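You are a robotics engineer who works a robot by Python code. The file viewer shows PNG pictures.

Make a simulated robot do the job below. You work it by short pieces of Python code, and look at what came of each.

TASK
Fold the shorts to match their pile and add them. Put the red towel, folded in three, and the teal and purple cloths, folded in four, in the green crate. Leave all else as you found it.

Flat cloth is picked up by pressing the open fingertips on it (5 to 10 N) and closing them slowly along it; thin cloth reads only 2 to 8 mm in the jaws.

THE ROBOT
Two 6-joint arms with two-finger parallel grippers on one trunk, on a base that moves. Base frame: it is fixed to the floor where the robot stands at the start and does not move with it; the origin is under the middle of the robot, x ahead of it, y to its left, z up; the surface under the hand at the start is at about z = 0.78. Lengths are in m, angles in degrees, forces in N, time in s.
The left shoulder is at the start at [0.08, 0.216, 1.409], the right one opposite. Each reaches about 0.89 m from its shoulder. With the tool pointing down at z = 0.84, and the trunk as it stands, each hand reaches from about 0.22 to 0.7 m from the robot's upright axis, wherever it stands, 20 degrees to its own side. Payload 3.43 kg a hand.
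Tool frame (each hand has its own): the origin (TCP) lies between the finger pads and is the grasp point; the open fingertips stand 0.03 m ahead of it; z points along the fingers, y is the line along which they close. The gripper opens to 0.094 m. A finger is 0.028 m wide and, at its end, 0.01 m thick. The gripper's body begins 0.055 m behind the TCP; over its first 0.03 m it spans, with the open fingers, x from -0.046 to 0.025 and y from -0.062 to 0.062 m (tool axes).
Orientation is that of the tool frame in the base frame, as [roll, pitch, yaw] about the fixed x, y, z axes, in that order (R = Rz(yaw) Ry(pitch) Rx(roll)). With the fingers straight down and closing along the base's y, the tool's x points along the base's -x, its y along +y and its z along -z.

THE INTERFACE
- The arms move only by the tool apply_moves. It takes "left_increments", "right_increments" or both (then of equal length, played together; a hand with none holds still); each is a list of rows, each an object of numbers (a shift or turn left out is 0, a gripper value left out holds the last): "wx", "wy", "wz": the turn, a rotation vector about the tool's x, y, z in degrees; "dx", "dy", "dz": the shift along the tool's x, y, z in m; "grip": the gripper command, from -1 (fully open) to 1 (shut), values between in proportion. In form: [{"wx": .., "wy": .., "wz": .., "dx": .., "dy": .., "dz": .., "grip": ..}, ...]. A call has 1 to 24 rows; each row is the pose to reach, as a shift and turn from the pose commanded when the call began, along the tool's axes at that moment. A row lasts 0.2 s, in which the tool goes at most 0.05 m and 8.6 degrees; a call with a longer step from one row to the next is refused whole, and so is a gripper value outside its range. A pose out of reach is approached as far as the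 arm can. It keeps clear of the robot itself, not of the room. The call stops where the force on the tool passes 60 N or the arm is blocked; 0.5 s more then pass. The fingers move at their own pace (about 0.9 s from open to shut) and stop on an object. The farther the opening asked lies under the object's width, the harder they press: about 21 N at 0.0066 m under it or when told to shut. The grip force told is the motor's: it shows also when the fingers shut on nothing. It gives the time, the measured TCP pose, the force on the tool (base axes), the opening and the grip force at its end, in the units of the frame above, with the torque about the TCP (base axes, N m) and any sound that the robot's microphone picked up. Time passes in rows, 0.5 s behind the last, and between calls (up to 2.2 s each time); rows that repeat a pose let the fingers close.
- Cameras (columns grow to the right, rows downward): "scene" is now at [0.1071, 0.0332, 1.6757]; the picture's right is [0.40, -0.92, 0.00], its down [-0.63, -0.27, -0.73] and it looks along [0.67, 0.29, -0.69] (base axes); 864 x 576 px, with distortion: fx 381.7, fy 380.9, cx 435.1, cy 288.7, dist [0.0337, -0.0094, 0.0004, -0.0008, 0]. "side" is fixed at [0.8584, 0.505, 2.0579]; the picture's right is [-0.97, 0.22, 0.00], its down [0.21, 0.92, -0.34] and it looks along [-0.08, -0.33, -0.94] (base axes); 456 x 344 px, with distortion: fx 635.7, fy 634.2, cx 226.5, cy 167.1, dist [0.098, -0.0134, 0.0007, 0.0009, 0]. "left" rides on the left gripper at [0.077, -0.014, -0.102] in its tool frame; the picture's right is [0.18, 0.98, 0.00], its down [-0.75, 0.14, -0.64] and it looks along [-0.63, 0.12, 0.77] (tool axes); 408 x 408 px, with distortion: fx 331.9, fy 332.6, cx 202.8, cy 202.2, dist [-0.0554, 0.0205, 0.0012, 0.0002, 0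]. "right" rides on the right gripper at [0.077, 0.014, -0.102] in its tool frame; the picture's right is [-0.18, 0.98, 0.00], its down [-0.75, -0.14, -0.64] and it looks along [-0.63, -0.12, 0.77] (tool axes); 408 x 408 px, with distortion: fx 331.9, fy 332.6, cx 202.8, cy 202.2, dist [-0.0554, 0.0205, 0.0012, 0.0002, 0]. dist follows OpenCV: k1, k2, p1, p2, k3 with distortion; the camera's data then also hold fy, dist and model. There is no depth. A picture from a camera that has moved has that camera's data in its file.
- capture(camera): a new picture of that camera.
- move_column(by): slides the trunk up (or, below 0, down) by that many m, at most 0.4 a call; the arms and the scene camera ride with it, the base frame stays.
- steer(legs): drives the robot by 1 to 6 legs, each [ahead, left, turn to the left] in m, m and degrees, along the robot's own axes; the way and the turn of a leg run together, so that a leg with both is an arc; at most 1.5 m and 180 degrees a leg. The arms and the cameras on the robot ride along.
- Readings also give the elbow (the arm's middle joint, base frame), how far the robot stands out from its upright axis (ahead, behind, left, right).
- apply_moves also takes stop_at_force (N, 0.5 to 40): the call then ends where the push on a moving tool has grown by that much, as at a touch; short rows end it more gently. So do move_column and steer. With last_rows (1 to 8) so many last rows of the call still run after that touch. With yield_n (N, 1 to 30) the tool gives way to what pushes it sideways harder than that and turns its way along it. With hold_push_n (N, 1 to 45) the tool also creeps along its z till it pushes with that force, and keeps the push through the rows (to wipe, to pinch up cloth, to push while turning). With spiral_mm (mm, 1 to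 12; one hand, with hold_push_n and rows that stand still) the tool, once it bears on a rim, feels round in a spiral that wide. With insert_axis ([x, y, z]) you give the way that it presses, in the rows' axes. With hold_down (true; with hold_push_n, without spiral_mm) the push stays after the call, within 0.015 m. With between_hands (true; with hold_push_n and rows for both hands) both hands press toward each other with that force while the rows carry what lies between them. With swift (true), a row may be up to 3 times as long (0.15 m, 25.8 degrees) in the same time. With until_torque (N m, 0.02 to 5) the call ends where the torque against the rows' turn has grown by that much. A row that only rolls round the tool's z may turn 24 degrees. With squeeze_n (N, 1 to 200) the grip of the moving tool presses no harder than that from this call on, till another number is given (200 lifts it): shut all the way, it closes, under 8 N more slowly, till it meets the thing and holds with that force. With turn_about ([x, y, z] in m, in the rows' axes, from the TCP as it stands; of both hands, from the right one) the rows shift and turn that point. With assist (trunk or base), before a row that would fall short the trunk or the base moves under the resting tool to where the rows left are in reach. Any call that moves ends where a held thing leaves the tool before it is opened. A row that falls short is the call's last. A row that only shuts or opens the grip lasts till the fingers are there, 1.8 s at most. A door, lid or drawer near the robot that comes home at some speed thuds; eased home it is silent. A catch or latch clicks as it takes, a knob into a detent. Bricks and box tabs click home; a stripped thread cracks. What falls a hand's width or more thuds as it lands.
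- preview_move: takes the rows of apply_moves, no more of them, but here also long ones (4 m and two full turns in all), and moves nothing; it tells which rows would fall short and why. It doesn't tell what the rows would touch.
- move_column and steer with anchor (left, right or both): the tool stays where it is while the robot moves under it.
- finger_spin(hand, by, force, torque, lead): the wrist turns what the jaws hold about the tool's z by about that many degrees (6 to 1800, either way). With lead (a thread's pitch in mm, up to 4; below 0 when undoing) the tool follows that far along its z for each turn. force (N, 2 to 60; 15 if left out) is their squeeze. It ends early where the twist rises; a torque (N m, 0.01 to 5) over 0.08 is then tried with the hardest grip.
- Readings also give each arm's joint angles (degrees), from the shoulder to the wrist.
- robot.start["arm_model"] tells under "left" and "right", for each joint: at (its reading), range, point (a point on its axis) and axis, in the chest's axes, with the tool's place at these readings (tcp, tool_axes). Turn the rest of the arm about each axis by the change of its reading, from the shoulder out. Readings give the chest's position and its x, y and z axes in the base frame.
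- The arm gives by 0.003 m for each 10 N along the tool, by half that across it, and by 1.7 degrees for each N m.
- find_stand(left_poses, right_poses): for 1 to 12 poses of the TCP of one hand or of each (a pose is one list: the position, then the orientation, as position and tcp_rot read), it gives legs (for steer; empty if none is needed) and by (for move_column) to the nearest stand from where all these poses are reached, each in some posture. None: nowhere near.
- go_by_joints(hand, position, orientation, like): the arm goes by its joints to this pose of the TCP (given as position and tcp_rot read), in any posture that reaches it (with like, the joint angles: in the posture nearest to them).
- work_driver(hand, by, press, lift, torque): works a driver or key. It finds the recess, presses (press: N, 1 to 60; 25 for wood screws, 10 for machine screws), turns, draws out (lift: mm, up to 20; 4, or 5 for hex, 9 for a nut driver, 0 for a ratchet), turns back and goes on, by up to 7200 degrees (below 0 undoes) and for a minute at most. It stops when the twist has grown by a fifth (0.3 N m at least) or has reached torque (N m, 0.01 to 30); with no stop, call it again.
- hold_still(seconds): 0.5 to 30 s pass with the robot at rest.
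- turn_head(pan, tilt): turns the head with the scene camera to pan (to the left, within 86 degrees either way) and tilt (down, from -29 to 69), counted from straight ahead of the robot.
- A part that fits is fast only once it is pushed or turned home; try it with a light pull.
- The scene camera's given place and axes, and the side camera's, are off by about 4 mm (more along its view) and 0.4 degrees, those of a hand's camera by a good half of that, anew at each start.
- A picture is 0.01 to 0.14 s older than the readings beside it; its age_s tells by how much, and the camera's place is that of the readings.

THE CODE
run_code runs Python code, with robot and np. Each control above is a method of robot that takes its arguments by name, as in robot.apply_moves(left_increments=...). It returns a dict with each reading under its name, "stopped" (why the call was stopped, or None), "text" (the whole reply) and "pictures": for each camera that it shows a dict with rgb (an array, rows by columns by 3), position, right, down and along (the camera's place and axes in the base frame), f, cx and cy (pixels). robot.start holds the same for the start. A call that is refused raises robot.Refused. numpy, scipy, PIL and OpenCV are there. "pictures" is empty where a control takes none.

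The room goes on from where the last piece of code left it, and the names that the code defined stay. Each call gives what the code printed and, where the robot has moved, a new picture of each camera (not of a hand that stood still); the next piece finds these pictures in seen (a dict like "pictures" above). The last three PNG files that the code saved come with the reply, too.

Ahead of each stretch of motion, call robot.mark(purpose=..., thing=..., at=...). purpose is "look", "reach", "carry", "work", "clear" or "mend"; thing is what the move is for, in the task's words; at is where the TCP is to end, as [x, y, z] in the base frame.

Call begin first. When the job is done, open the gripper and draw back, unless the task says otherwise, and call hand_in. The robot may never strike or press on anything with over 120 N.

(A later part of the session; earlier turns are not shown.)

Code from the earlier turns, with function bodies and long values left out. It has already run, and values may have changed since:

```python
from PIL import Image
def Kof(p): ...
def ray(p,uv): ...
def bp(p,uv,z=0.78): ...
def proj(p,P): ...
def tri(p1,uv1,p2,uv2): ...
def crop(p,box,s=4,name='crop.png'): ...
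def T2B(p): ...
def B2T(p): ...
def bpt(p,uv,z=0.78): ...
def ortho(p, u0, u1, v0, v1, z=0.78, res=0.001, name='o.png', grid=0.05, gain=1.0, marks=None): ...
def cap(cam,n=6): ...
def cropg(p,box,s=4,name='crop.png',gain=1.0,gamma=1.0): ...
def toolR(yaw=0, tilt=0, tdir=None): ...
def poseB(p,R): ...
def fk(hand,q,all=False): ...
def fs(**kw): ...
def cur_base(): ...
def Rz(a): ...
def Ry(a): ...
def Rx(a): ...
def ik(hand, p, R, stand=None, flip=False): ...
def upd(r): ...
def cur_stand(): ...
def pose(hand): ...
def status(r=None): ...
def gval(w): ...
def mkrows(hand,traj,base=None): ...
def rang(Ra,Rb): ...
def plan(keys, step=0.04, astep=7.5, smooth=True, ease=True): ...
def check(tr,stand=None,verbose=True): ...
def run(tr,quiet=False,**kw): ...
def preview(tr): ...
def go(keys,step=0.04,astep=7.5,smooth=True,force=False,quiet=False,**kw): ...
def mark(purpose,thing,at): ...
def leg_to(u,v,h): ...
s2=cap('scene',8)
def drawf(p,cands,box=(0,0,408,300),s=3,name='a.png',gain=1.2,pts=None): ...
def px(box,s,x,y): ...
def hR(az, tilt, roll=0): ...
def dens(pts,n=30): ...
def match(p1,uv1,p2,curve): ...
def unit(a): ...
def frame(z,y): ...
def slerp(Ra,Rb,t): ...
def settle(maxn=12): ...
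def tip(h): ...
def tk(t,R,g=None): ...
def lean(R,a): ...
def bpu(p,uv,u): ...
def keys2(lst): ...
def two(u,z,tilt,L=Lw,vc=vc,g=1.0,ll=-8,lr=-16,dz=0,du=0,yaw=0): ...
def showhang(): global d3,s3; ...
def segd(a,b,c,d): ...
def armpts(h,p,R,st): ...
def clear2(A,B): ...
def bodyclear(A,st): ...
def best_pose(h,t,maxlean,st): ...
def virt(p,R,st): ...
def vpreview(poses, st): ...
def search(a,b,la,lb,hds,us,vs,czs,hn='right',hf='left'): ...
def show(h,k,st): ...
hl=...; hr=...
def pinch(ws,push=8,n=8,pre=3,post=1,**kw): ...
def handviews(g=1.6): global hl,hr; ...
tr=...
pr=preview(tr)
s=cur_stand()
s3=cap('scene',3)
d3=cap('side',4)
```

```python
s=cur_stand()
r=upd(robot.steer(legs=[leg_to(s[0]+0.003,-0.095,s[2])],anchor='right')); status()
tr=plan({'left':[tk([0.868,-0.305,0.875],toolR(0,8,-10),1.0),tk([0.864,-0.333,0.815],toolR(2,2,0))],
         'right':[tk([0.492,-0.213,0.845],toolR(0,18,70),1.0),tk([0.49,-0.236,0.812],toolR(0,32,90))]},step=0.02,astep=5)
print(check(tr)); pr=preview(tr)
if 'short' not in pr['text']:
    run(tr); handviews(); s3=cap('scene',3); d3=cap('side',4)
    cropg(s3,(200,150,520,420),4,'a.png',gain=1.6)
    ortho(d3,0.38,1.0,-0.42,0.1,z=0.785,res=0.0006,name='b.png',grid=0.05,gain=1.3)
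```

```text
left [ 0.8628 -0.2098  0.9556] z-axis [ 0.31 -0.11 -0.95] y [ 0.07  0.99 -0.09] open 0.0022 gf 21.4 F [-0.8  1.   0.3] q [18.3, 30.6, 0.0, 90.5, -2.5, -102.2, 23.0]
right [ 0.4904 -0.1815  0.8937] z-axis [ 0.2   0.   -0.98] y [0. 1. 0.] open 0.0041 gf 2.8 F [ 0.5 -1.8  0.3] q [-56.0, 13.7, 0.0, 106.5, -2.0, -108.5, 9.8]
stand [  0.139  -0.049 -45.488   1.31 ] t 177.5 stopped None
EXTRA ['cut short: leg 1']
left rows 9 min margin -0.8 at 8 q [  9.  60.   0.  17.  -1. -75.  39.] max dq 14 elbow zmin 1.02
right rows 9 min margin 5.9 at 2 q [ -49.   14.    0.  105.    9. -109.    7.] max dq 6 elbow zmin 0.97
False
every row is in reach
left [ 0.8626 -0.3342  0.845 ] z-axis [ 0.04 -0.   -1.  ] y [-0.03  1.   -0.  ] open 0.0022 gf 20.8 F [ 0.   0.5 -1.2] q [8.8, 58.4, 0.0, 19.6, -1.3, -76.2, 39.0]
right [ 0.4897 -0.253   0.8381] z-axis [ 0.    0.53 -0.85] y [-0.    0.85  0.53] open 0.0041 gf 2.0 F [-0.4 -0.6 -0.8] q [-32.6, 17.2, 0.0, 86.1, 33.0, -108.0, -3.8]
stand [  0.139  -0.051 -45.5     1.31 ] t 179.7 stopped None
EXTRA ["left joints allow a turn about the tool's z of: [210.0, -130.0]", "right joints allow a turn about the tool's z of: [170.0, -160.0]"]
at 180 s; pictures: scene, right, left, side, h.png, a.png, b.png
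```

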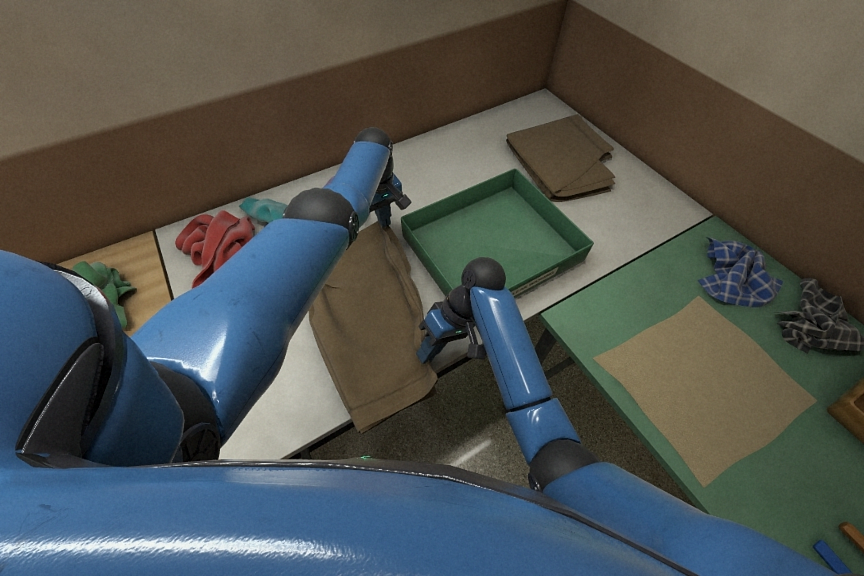

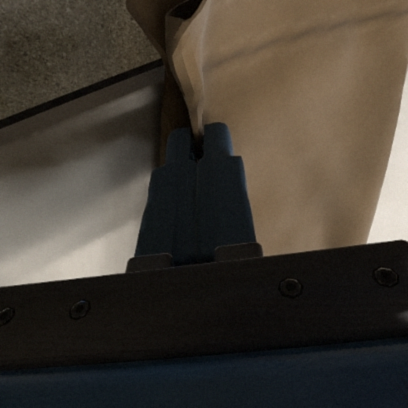

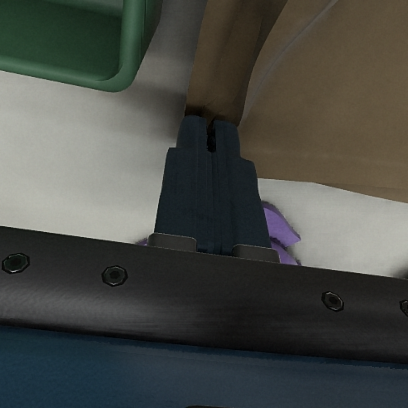

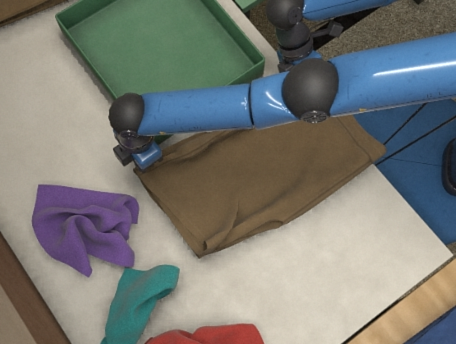

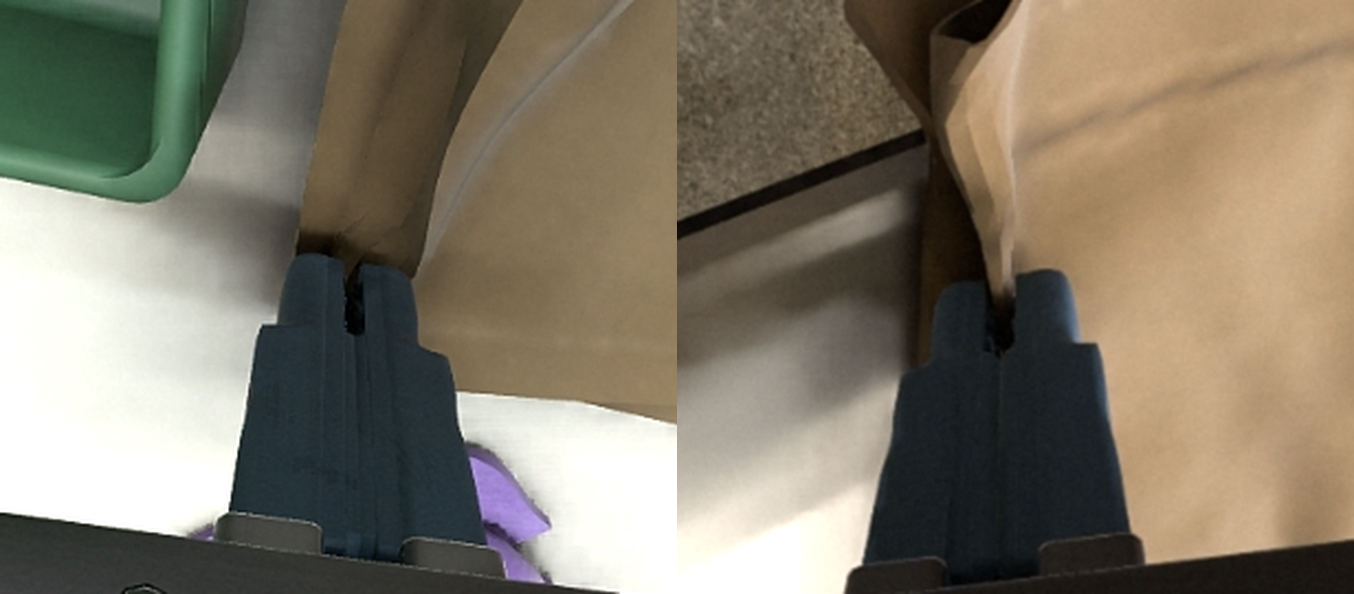

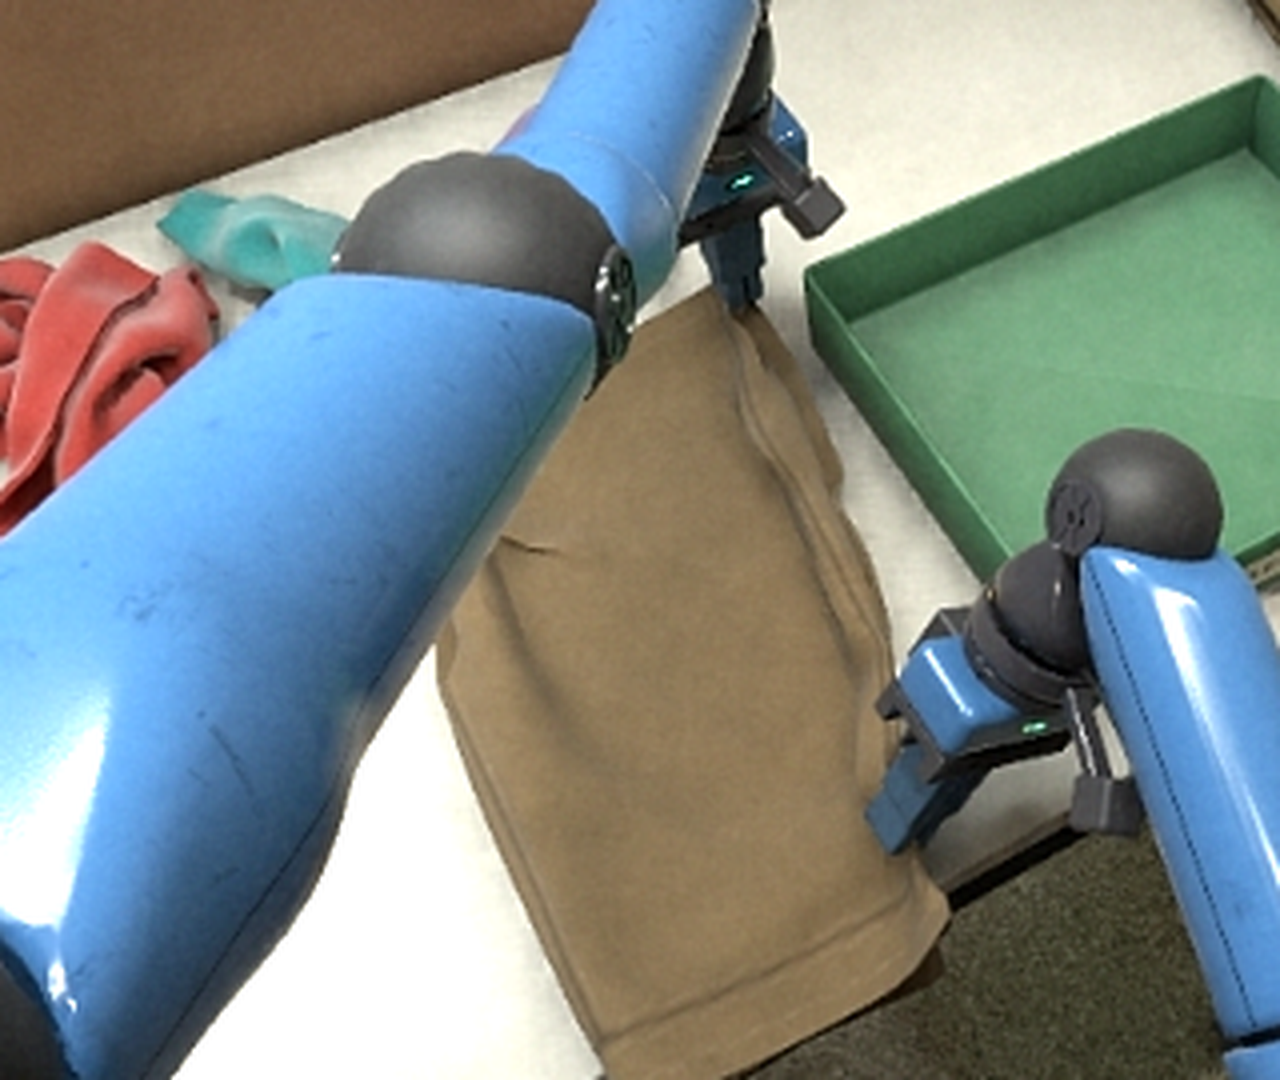

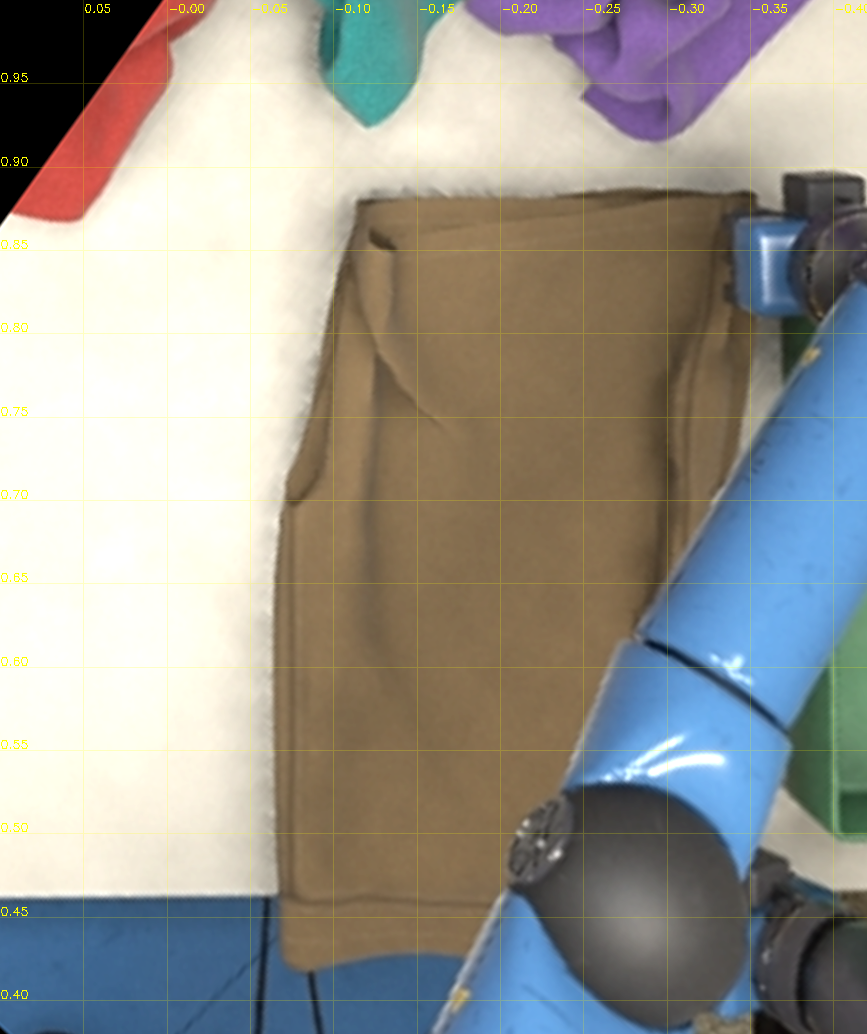

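```python
RL=toolR(2,3,0); RR=toolR(0,42,90)
tr=plan({'left':[tk([0.862,-0.333,0.797],RL,1.0)],'right':[tk([0.493,-0.238,0.801],RR,1.0)]},step=0.008,astep=4)
a,b=tr['left'][-1],tr['right'][-1]
tr['left']+=[(a[0],a[1],gval(0.03))]*3; tr['right']+=[(b[0],b[1],gval(0.018))]*3
pr=preview(tr)
if 'short' not in pr['text']:
    run(tr); handviews(); s3=cap('scene',3); d3=cap('side',4)
    cropg(s3,(280,170,500,440),4.4,'a.png',gain=1.6)
```

```text
every row is in reach
left [ 0.8596 -0.3319  0.8277] z-axis [ 0.05 -0.   -1.  ] y [-0.03  1.   -0.01] open 0.0301 gf 0.1 F [-0.1  0.   1.1] q [8.7, 60.9, 0.0, 11.0, -1.8, -69.3, 39.4]
right [ 0.4936 -0.2579  0.8226] z-axis [-0.01  0.67 -0.74] y [0.   0.74 0.67] open 0.018 gf 0.1 F [-0.7 -0.   0.9] q [-28.8, 19.2, 0.0, 76.6, 41.5, -105.7, -8.6]
stand [  0.139  -0.051 -45.5     1.311] t 182.1 stopped None
EXTRA ['left_mean force: [-0.14, -0.05, 1.23]', 'right_mean force: [-0.72, -0.26, 0.89]', "left joints allow a turn about the tool's z of: [0.0, 0.0]", "right joints allow a turn about the tool's z of: [180.0, -160.0]"]
at 182 s; pictures: scene, right, left, side, h.png, a.png
```

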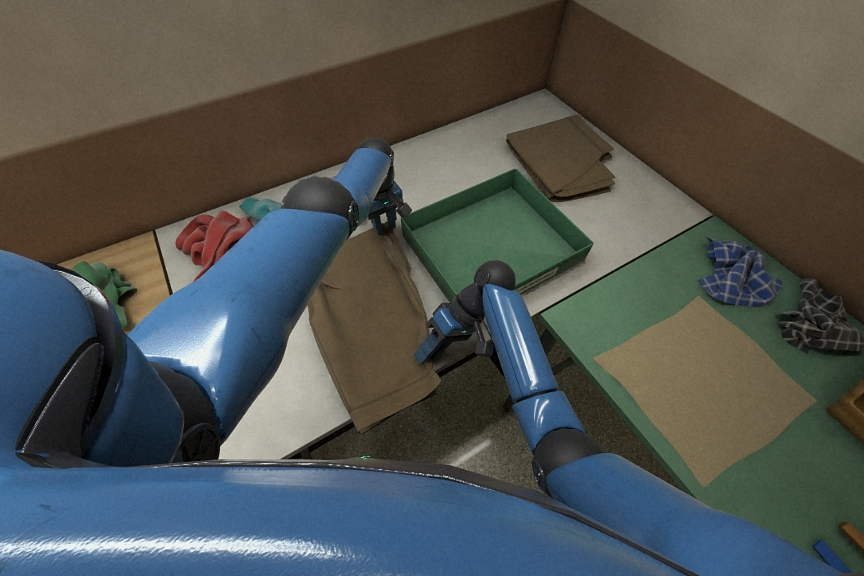

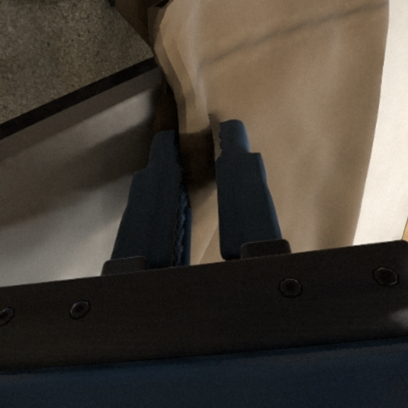

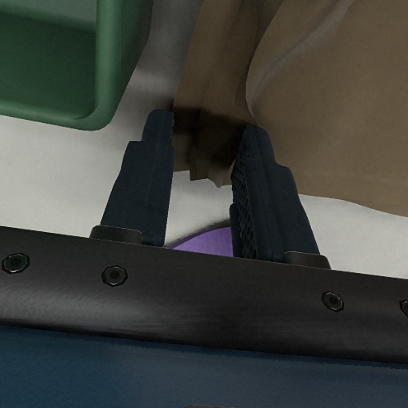

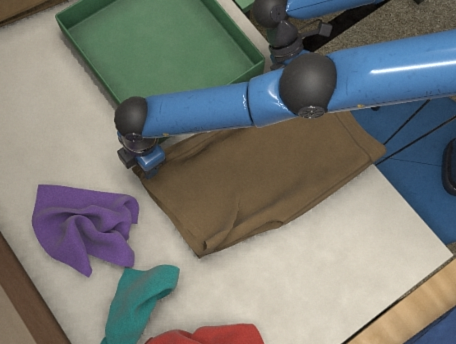

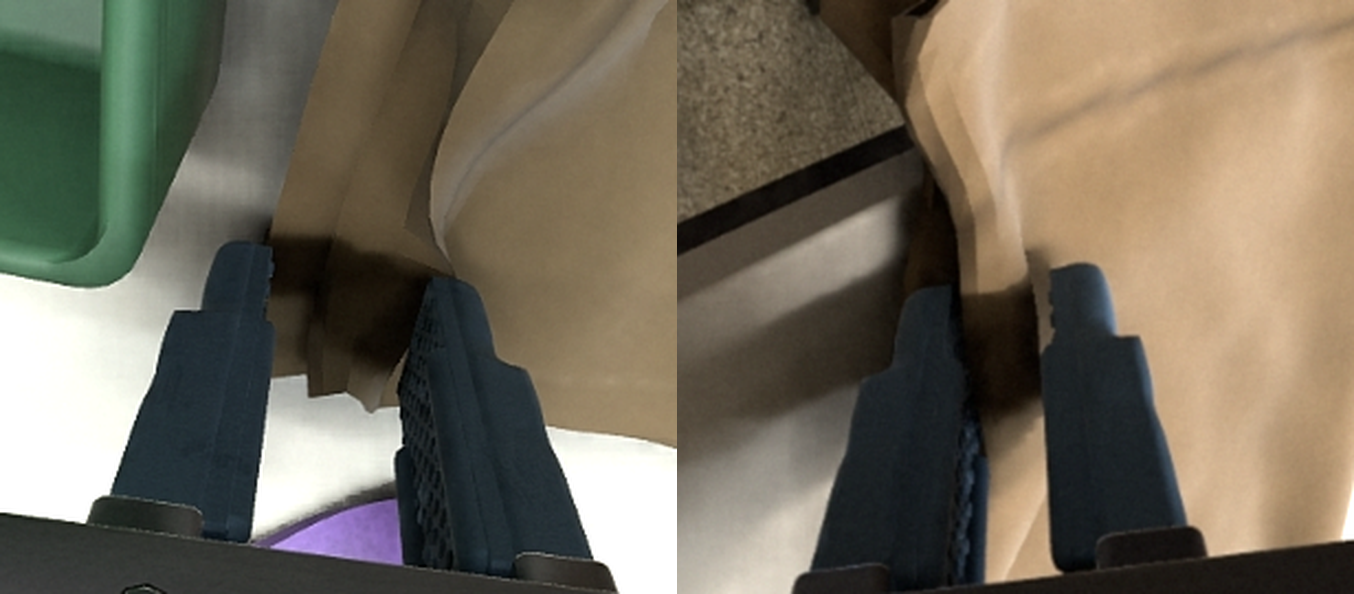

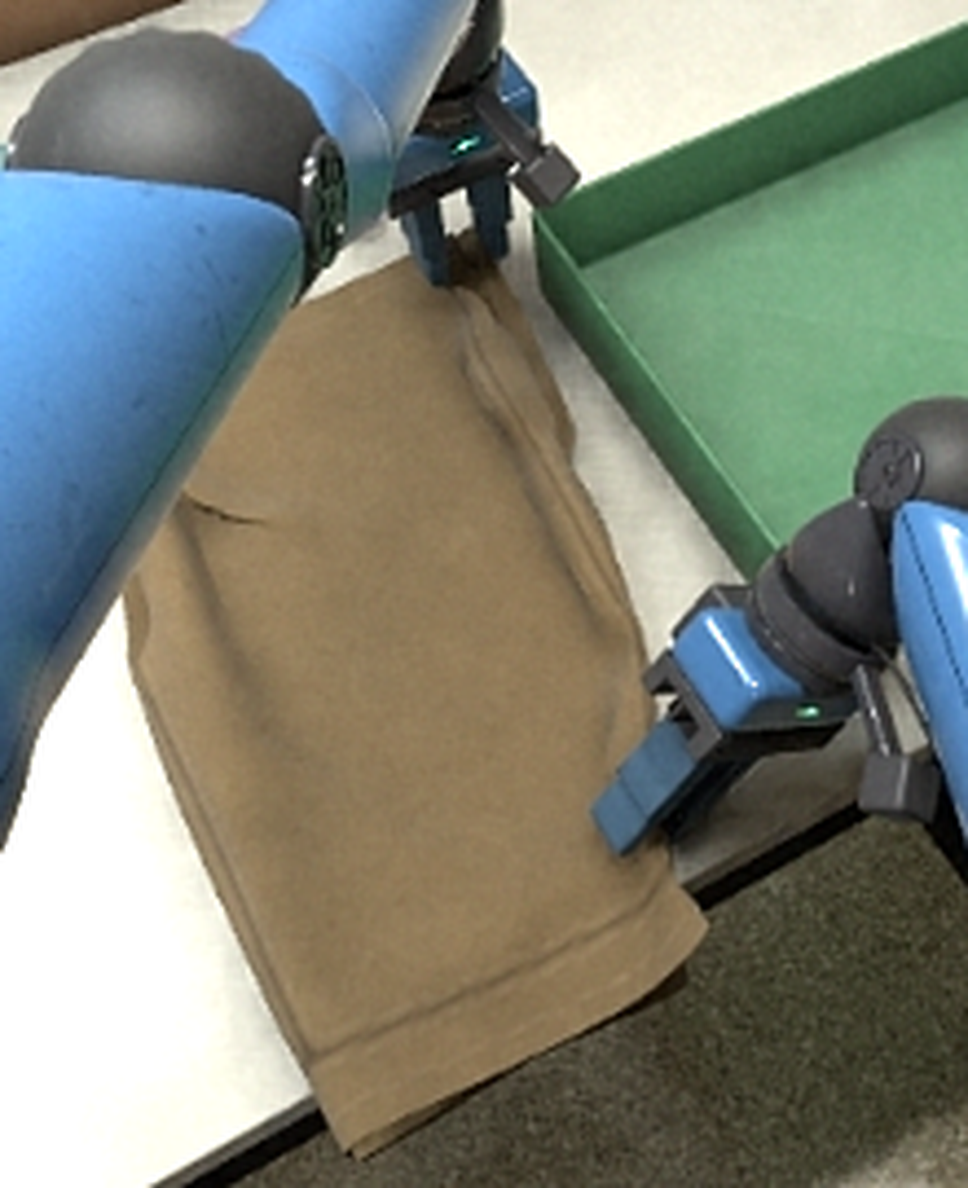

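```python
pR,RR=pose('right')
mark("work","the shorts: smooth the side seam",[0.745,-0.275,0.86])
tr=plan({'left':[tk([0.85,-0.328,0.835],toolR(2,5,0)),tk([0.76,-0.28,0.845],toolR(5,2,0),1.0)],
         'right':[(pR-RR[:,2]*0.045+[0,-0.006,-0.003],RR,None),tk([0.40,-0.33,0.89],toolR(10,40,30),gval(0.05))]},step=0.025,astep=7)
print(check(tr)); pr=preview(tr)
if 'short' not in pr['text']:
    run(tr); hl=cap('left',3); s3=cap('scene',3); d3=cap('side',4)
    cropg(s3,(280,170,500,440),4.4,'a.png',gain=1.6)
    ortho(hl,0.66,0.92,-0.40,-0.16,z=0.795,res=0.0003,name='b.png',grid=0.02,gain=1.5)
```

```text
left rows 9 min margin 7.3 at 8 q [   7.   28.    0.   81.   -1. -108.   43.] max dq 13 elbow zmin 1.01
right rows 9 min margin 4.1 at 1 q [ -25.   21.    0.   79.   42. -111.   -9.] max dq 9 elbow zmin 0.95
True
every row is in reach
left [ 0.7603 -0.2814  0.8746] z-axis [ 0.03  0.01 -1.  ] y [-0.09  1.    0.  ] open 0.0 gf 16.7 F [-1.4  0.3 -0.2] q [6.6, 28.8, 0.0, 80.4, -1.6, -107.9, 43.4]
right [ 0.3829 -0.3398  0.9122] z-axis [ 0.56  0.32 -0.76] y [-0.24  0.95  0.22] open 0.05 gf 0.1 F [ 0.2 -2.1 -1.3] q [-12.6, -9.8, 0.0, 129.0, 35.3, -96.5, -31.4]
stand [  0.139  -0.051 -45.495   1.31 ] t 184.4 stopped None
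EXTRA ["left joints allow a turn about the tool's z of: [210.0, -120.0]", "right joints allow a turn about the tool's z of: [200.0, -140.0]"]
at 184 s; pictures: scene, right, left, side, a.png, b.png
```

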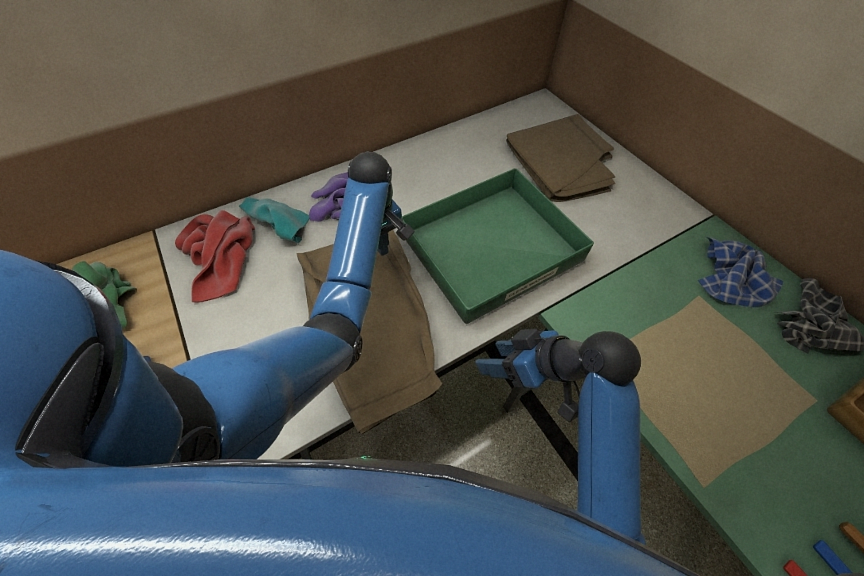

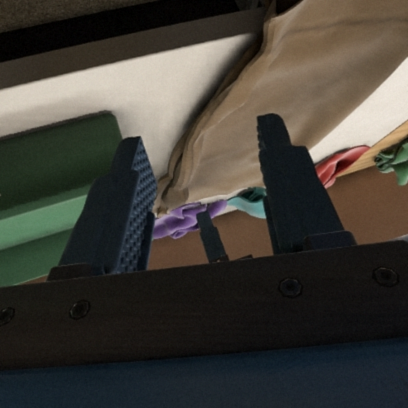

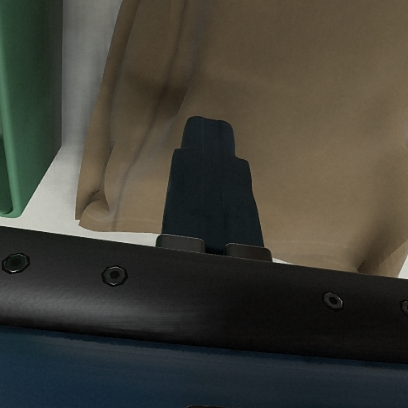

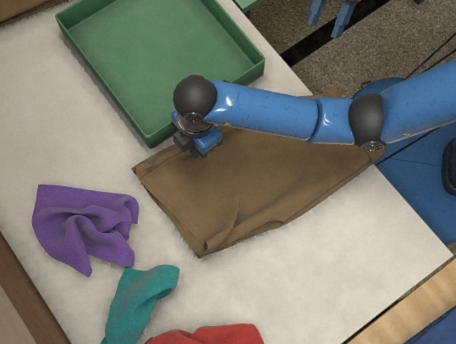

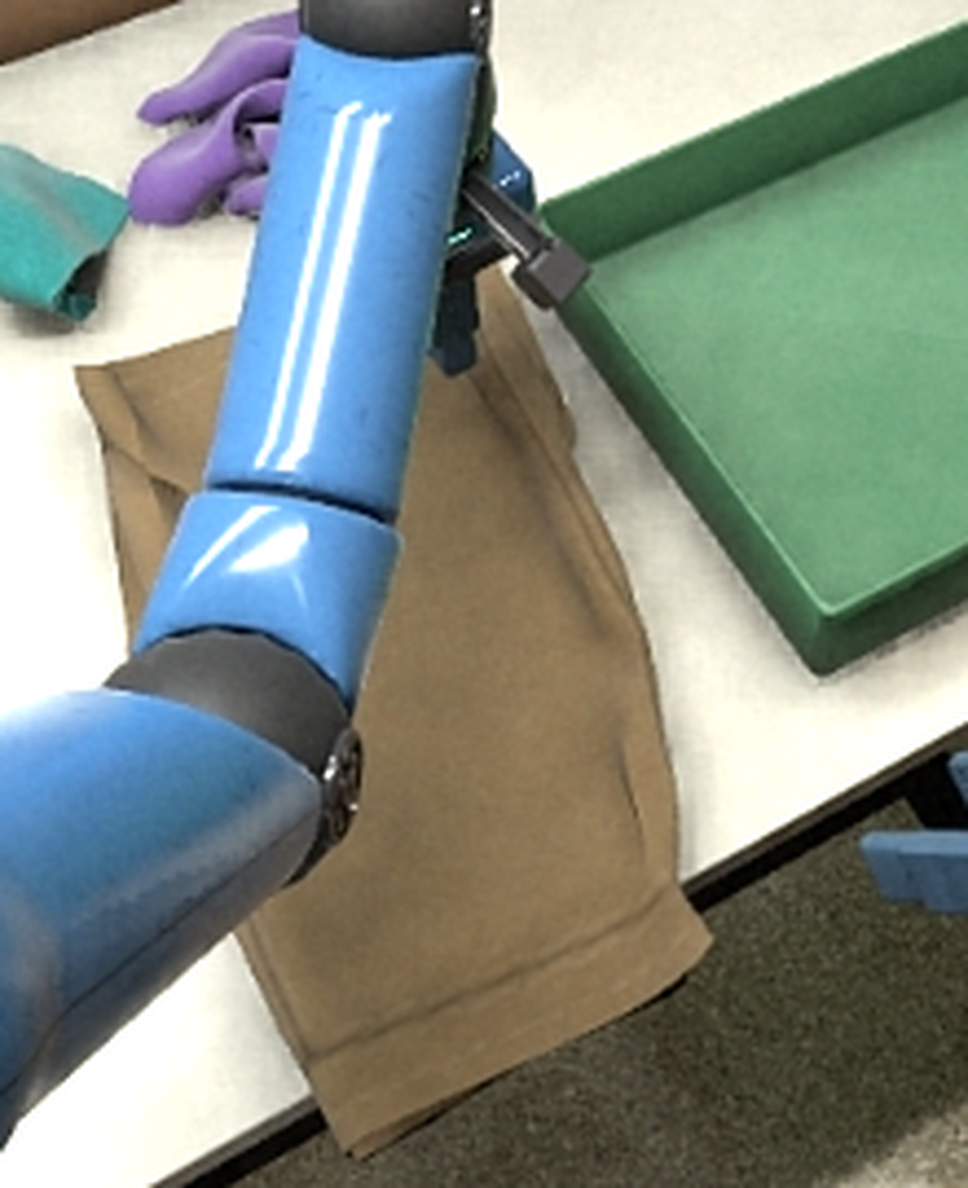

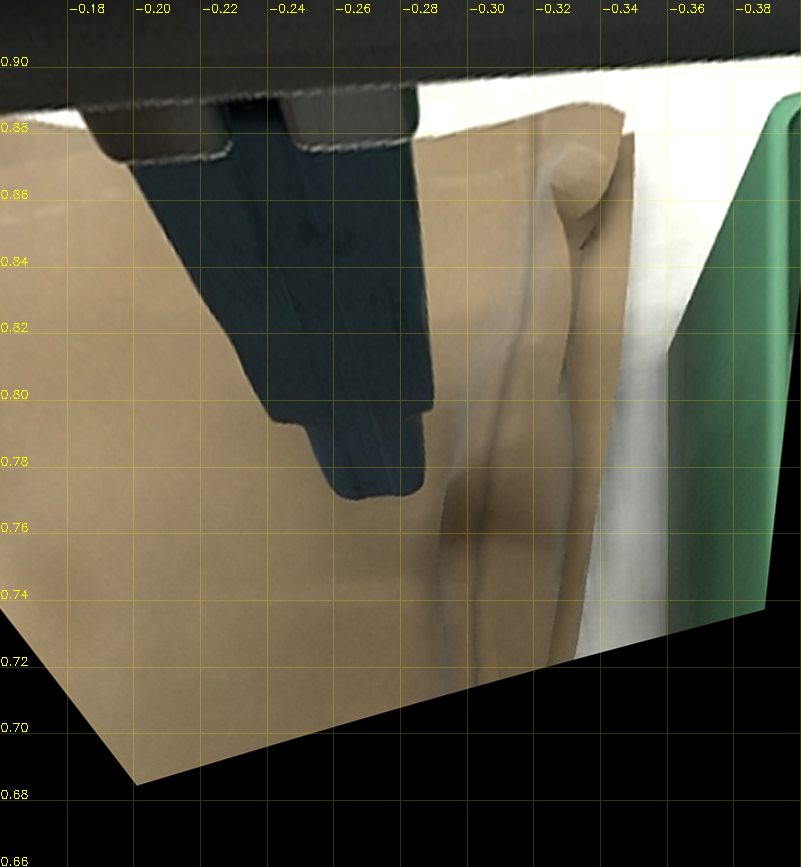

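```python
sP=cap('scene',10)
cropg(sP,(495,105,625,210),9,'a.png',gain=1.9)
cropg(s2,(675,205,815,330),8,'b.png',gain=1.9)
```

```text
at 184 s; pictures: a.png, b.png
```

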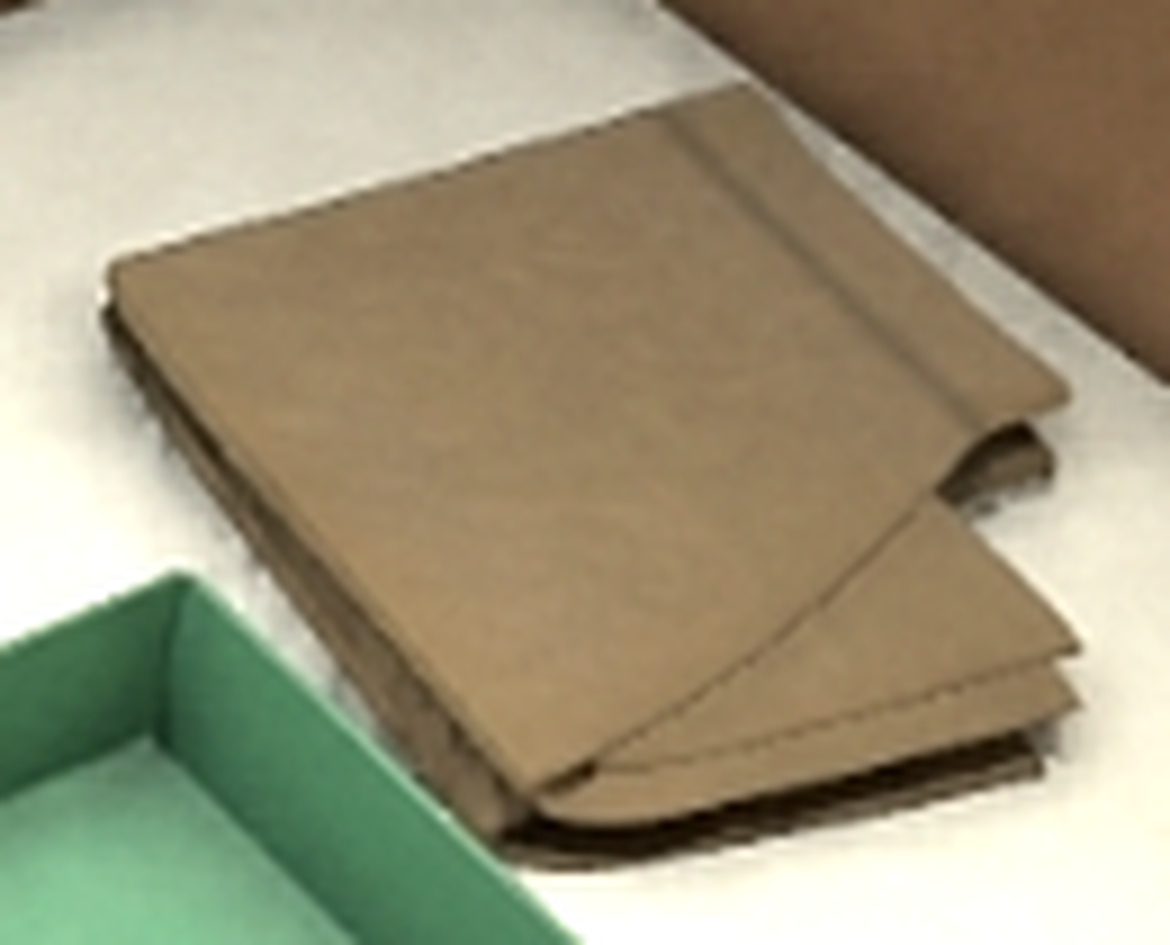

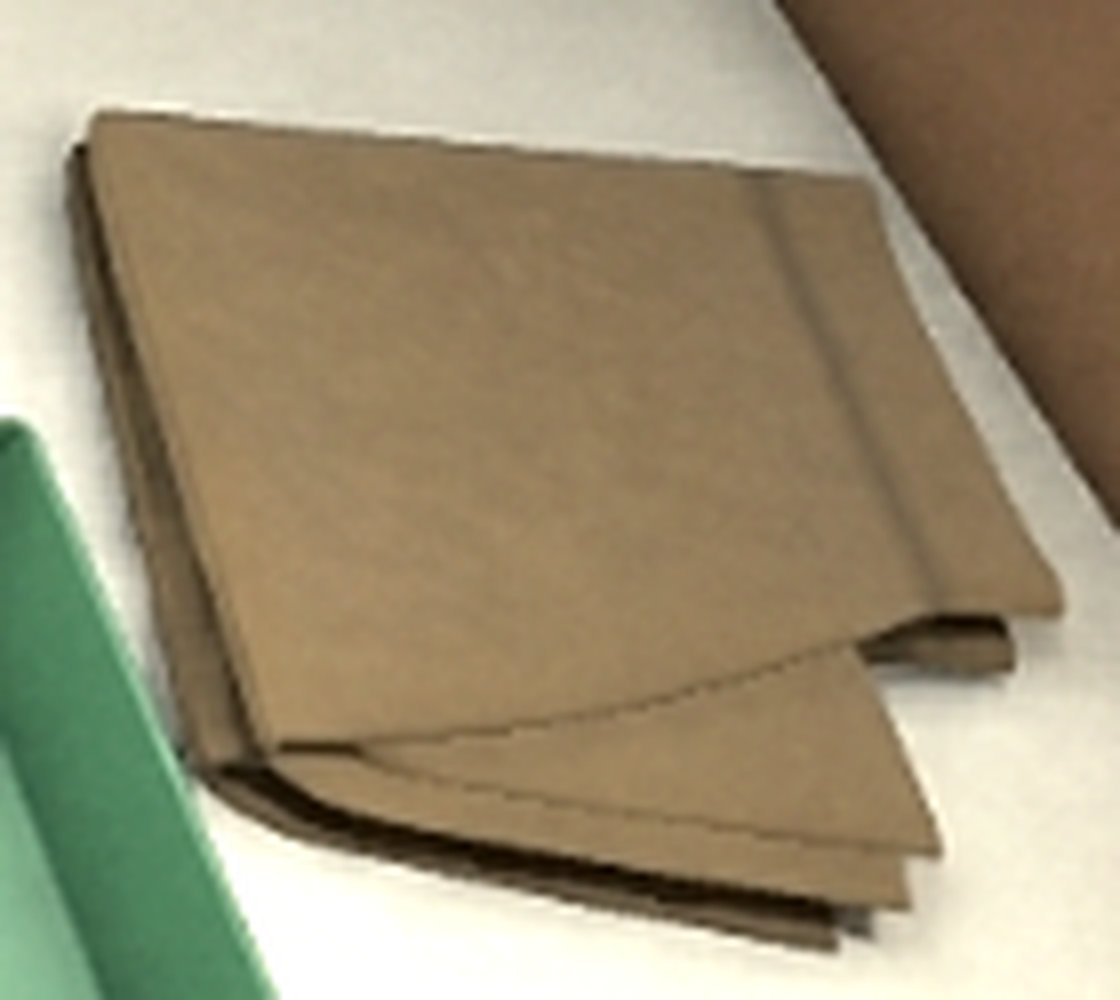

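```python
A=lambda x,y:px((495,105),9,x,y); Bq=lambda x,y:px((675,205),8,x,y)
cor={'fold far':(A(108,268),Bq(95,112)),'waist far':(A(750,83),Bq(872,180)),'waist near':(A(1072,402),Bq(1063,610)),'fold near':(A(535,795),Bq(272,748)),
 'hem1':(A(1083,650),Bq(943,853)),'hem2':(A(1083,705),Bq(910,907)),'low hem':(A(1043,772),Bq(838,947)),'low waist':(A(1053,477),Bq(1015,668)),'low fold near':(A(495,850),Bq(205,778))}
for k,(a,b) in cor.items():
    P,e=tri(sP,a,s2,b); print(k,B2T(P).round(3),round(e,4),'| z=.81:',bpt(sP,a,0.81)[:2].round(3),bpt(s2,b,0.81)[:2].round(3))
```

```text
fold far [ 1.005 -0.829  0.799] 0.0014 | z=.81: [ 0.993 -0.819] [ 0.995 -0.819]
waist far [ 0.987 -1.111  0.782] 0.0007 | z=.81: [ 0.96  -1.075] [ 0.962 -1.079]
waist near [ 0.809 -1.107  0.764] 0.0014 | z=.81: [ 0.774 -1.049] [ 0.779 -1.053]
fold near [ 0.734 -0.795  0.795] 0.0004 | z=.81: [ 0.724 -0.782] [ 0.725 -0.783]
hem1 [ 0.71  -1.013  0.771] 0.0001 | z=.81: [ 0.686 -0.968] [ 0.689 -0.972]
hem2 [ 0.683 -0.979  0.785] 0.0 | z=.81: [ 0.668 -0.95 ] [ 0.67  -0.953]
low hem [ 0.684 -0.978  0.756] 0.0007 | z=.81: [ 0.653 -0.919] [ 0.656 -0.925]
low waist [ 0.813 -1.126  0.72 ] 0.0004 | z=.81: [ 0.75  -1.017] [ 0.757 -1.027]
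low fold near [ 0.727 -0.775  0.788] 0.0007 | z=.81: [ 0.712 -0.757] [ 0.714 -0.758]
at 184 s; pictures: none, as the robot has not moved
```

```python
def pair(u,z,tilt,vl,vr,g=None,ln=-13,du=0,dz=0):
    return (tk([u+du/2,vl,z+dz/2],lean(toolR(-90,tilt,0),ln),g), tk([u-du/2,vr,z-dz/2],lean(toolR(90,tilt,0),ln),g))
S1=(-0.06,-0.157,0,1.31); vl,vr=-0.087,-0.227
for (u,z,t),st in [((0.39,0.90,45),S1),((0.39,0.785,55),S1),((0.453,0.785,55),S1),((0.453,0.925,55),(-0.06,-0.157,0,1.45)),((0.32,1.0,35),(-0.06,-0.157,0,1.45)),((0.43,1.03,25),(-0.06,-0.157,0,1.45)),((0.57,0.98,12),(-0.06,-0.157,0,1.45)),((0.57,0.98,12),(0.17,-0.157,0,1.45)),((0.67,0.81,-25),(0.2,-0.157,0,1.45))]:
    a,b=pair(u,z,t,vl,vr); print(u,z,t,show('left',a,st),show('right',b,st))
a,b=pair(0.39,0.90,45,vl,vr,gval(0.07)); va=virt(a[0],a[1],S1); vb=virt(b[0],b[1],S1); print(va[0],vb[0])
pL,RL=pose('left'); pR,RR=pose('right')
tr=plan({'left':[((pL+va[0])/2+[0,0.03,0.03],slerp(RL,va[1],0.45),gval(0.07)),(va[0],va[1],None)],'right':[((pR+vb[0])/2+[0.0,-0.03,0.01],slerp(RR,vb[1],0.55),gval(0.07)),(vb[0],vb[1],None)]},astep=8)
print(check(tr)); pr=preview(tr)
```

```text
0.39 0.9 45 left q[-24. -17.   0. 134.  -5. -70. -72.] m13 right q[-24. -17.   0. 134.  -5. -70. -72.] m13
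0.39 0.785 55 left q[-27. -24.   0. 112. -17. -34. -61.] m35 right q[-27. -24.   0. 112. -17. -34. -61.] m35
0.453 0.785 55 left q[-21. -15.   0. 105.  -7. -35. -72.] m42 right q[-21. -15.   0. 105.  -7. -35. -72.] m42
0.453 0.925 55 left q[-21. -15.   0. 105.  -7. -35. -72.] m42 right q[-21. -15.   0. 105.  -7. -35. -72.] m42
0.32 1.0 35 left q[-29. -25.   0. 136.  -4. -75. -66.] m11 right q[-29. -25.   0. 136.  -4. -75. -66.] m11
0.43 1.03 25 left q[-16.   1.   0. 123.   6. -97. -74.] m18 right q[-16.   1.   0. 123.   6. -97. -74.] m18
0.57 0.98 12 left q[-10.  27.   0.  81.  11. -93. -79.] m22 right q[-10.  27.   0.  81.  11. -93. -79.] m22
0.57 0.98 12 left q[ -19.   -7.    0.  126.    9. -103.  -70.] m12 right q[ -19.   -7.    0.  126.    9. -103.  -70.] m12
0.67 0.81 -25 left q[-11.  28.   0.  44.  17. -95. -78.] m20 right q[-11.  28.   0.  44.  17. -95. -78.] m20
[ 0.49505844 -0.30356317  0.92056951] [ 0.38558564 -0.41115989  0.92056951]
left rows 19 min margin 4.4 at 2 q [   2.   20.    0.   99.   -8. -111.   26.] max dq 8 elbow zmin 0.95
right rows 19 min margin 12.3 at 14 q [-21. -14.   0. 135.   2. -79. -68.] max dq 4 elbow zmin 0.95
True
every row is in reach
at 184 s; pictures: scene, side
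```

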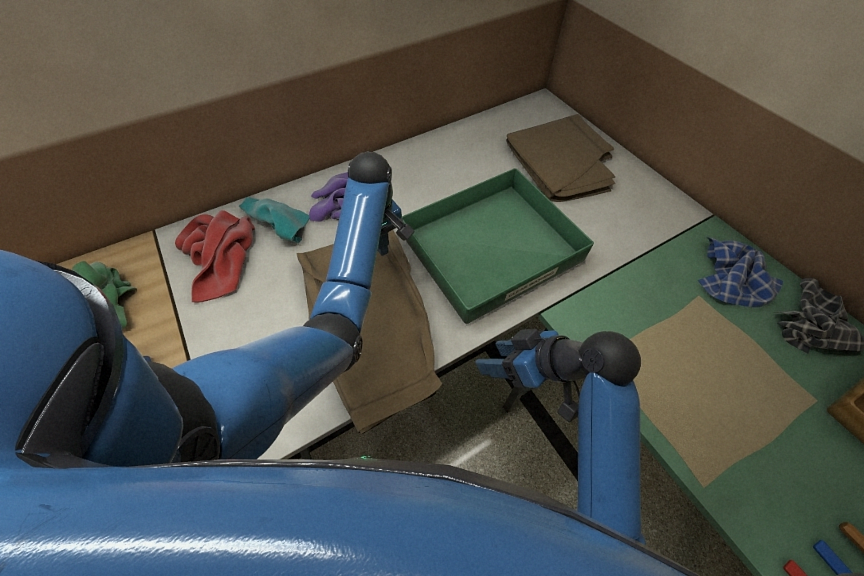

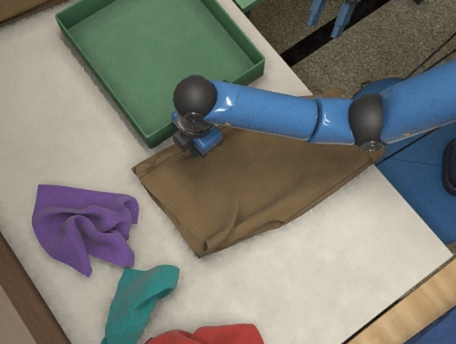

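```python
mark("reach","waistband of the shorts",pair(0.453,0.785,55,vl,vr)[1][0])
run(tr,quiet=True)
r=upd(robot.steer(legs=[leg_to(*S1[:3])]))
r=upd(robot.turn_head(pan=0,tilt=55))
go(keys2([pair(0.375,0.79,55,vl,vr,gval(0.07))]),step=0.035)
handviews(); s3=cap('scene',4); d3=cap('side',4)
ortho(s3,0.36,0.95,-0.40,0.0,z=0.792,res=0.0006,name='a.png',grid=0.05,gain=1.6)
ortho(d3,0.36,0.95,-0.40,0.0,z=0.792,res=0.0006,name='b.png',grid=0.05,gain=1.3)
```

```text
left [ 0.3516 -0.0797  0.8066] z-axis [ 0.8  -0.23 -0.56] y [ 0.58 -0.    0.82] open 0.0704 gf 0.0 F [ 1.9 -2.3  0. ] q [-28.3, -26.4, 0.0, 114.5, -19.1, -34.5, -57.7]
right [ 0.3507 -0.2336  0.8069] z-axis [ 0.79  0.23 -0.56] y [-0.58 -0.   -0.82] open 0.07 gf 0.2 F [ 2.1 -0.6 -1.8] q [-29.4, -25.7, 0.0, 114.2, -18.7, -34.9, -58.2]
stand [-0.059 -0.157 -0.628  1.31 ] t 194.2 stopped None
EXTRA ["left joints allow a turn about the tool's z of: [110.0, -230.0]", "right joints allow a turn about the tool's z of: [230.0, -110.0]"]
at 194 s; pictures: scene, right, left, side, h.png, a.png, b.png
```

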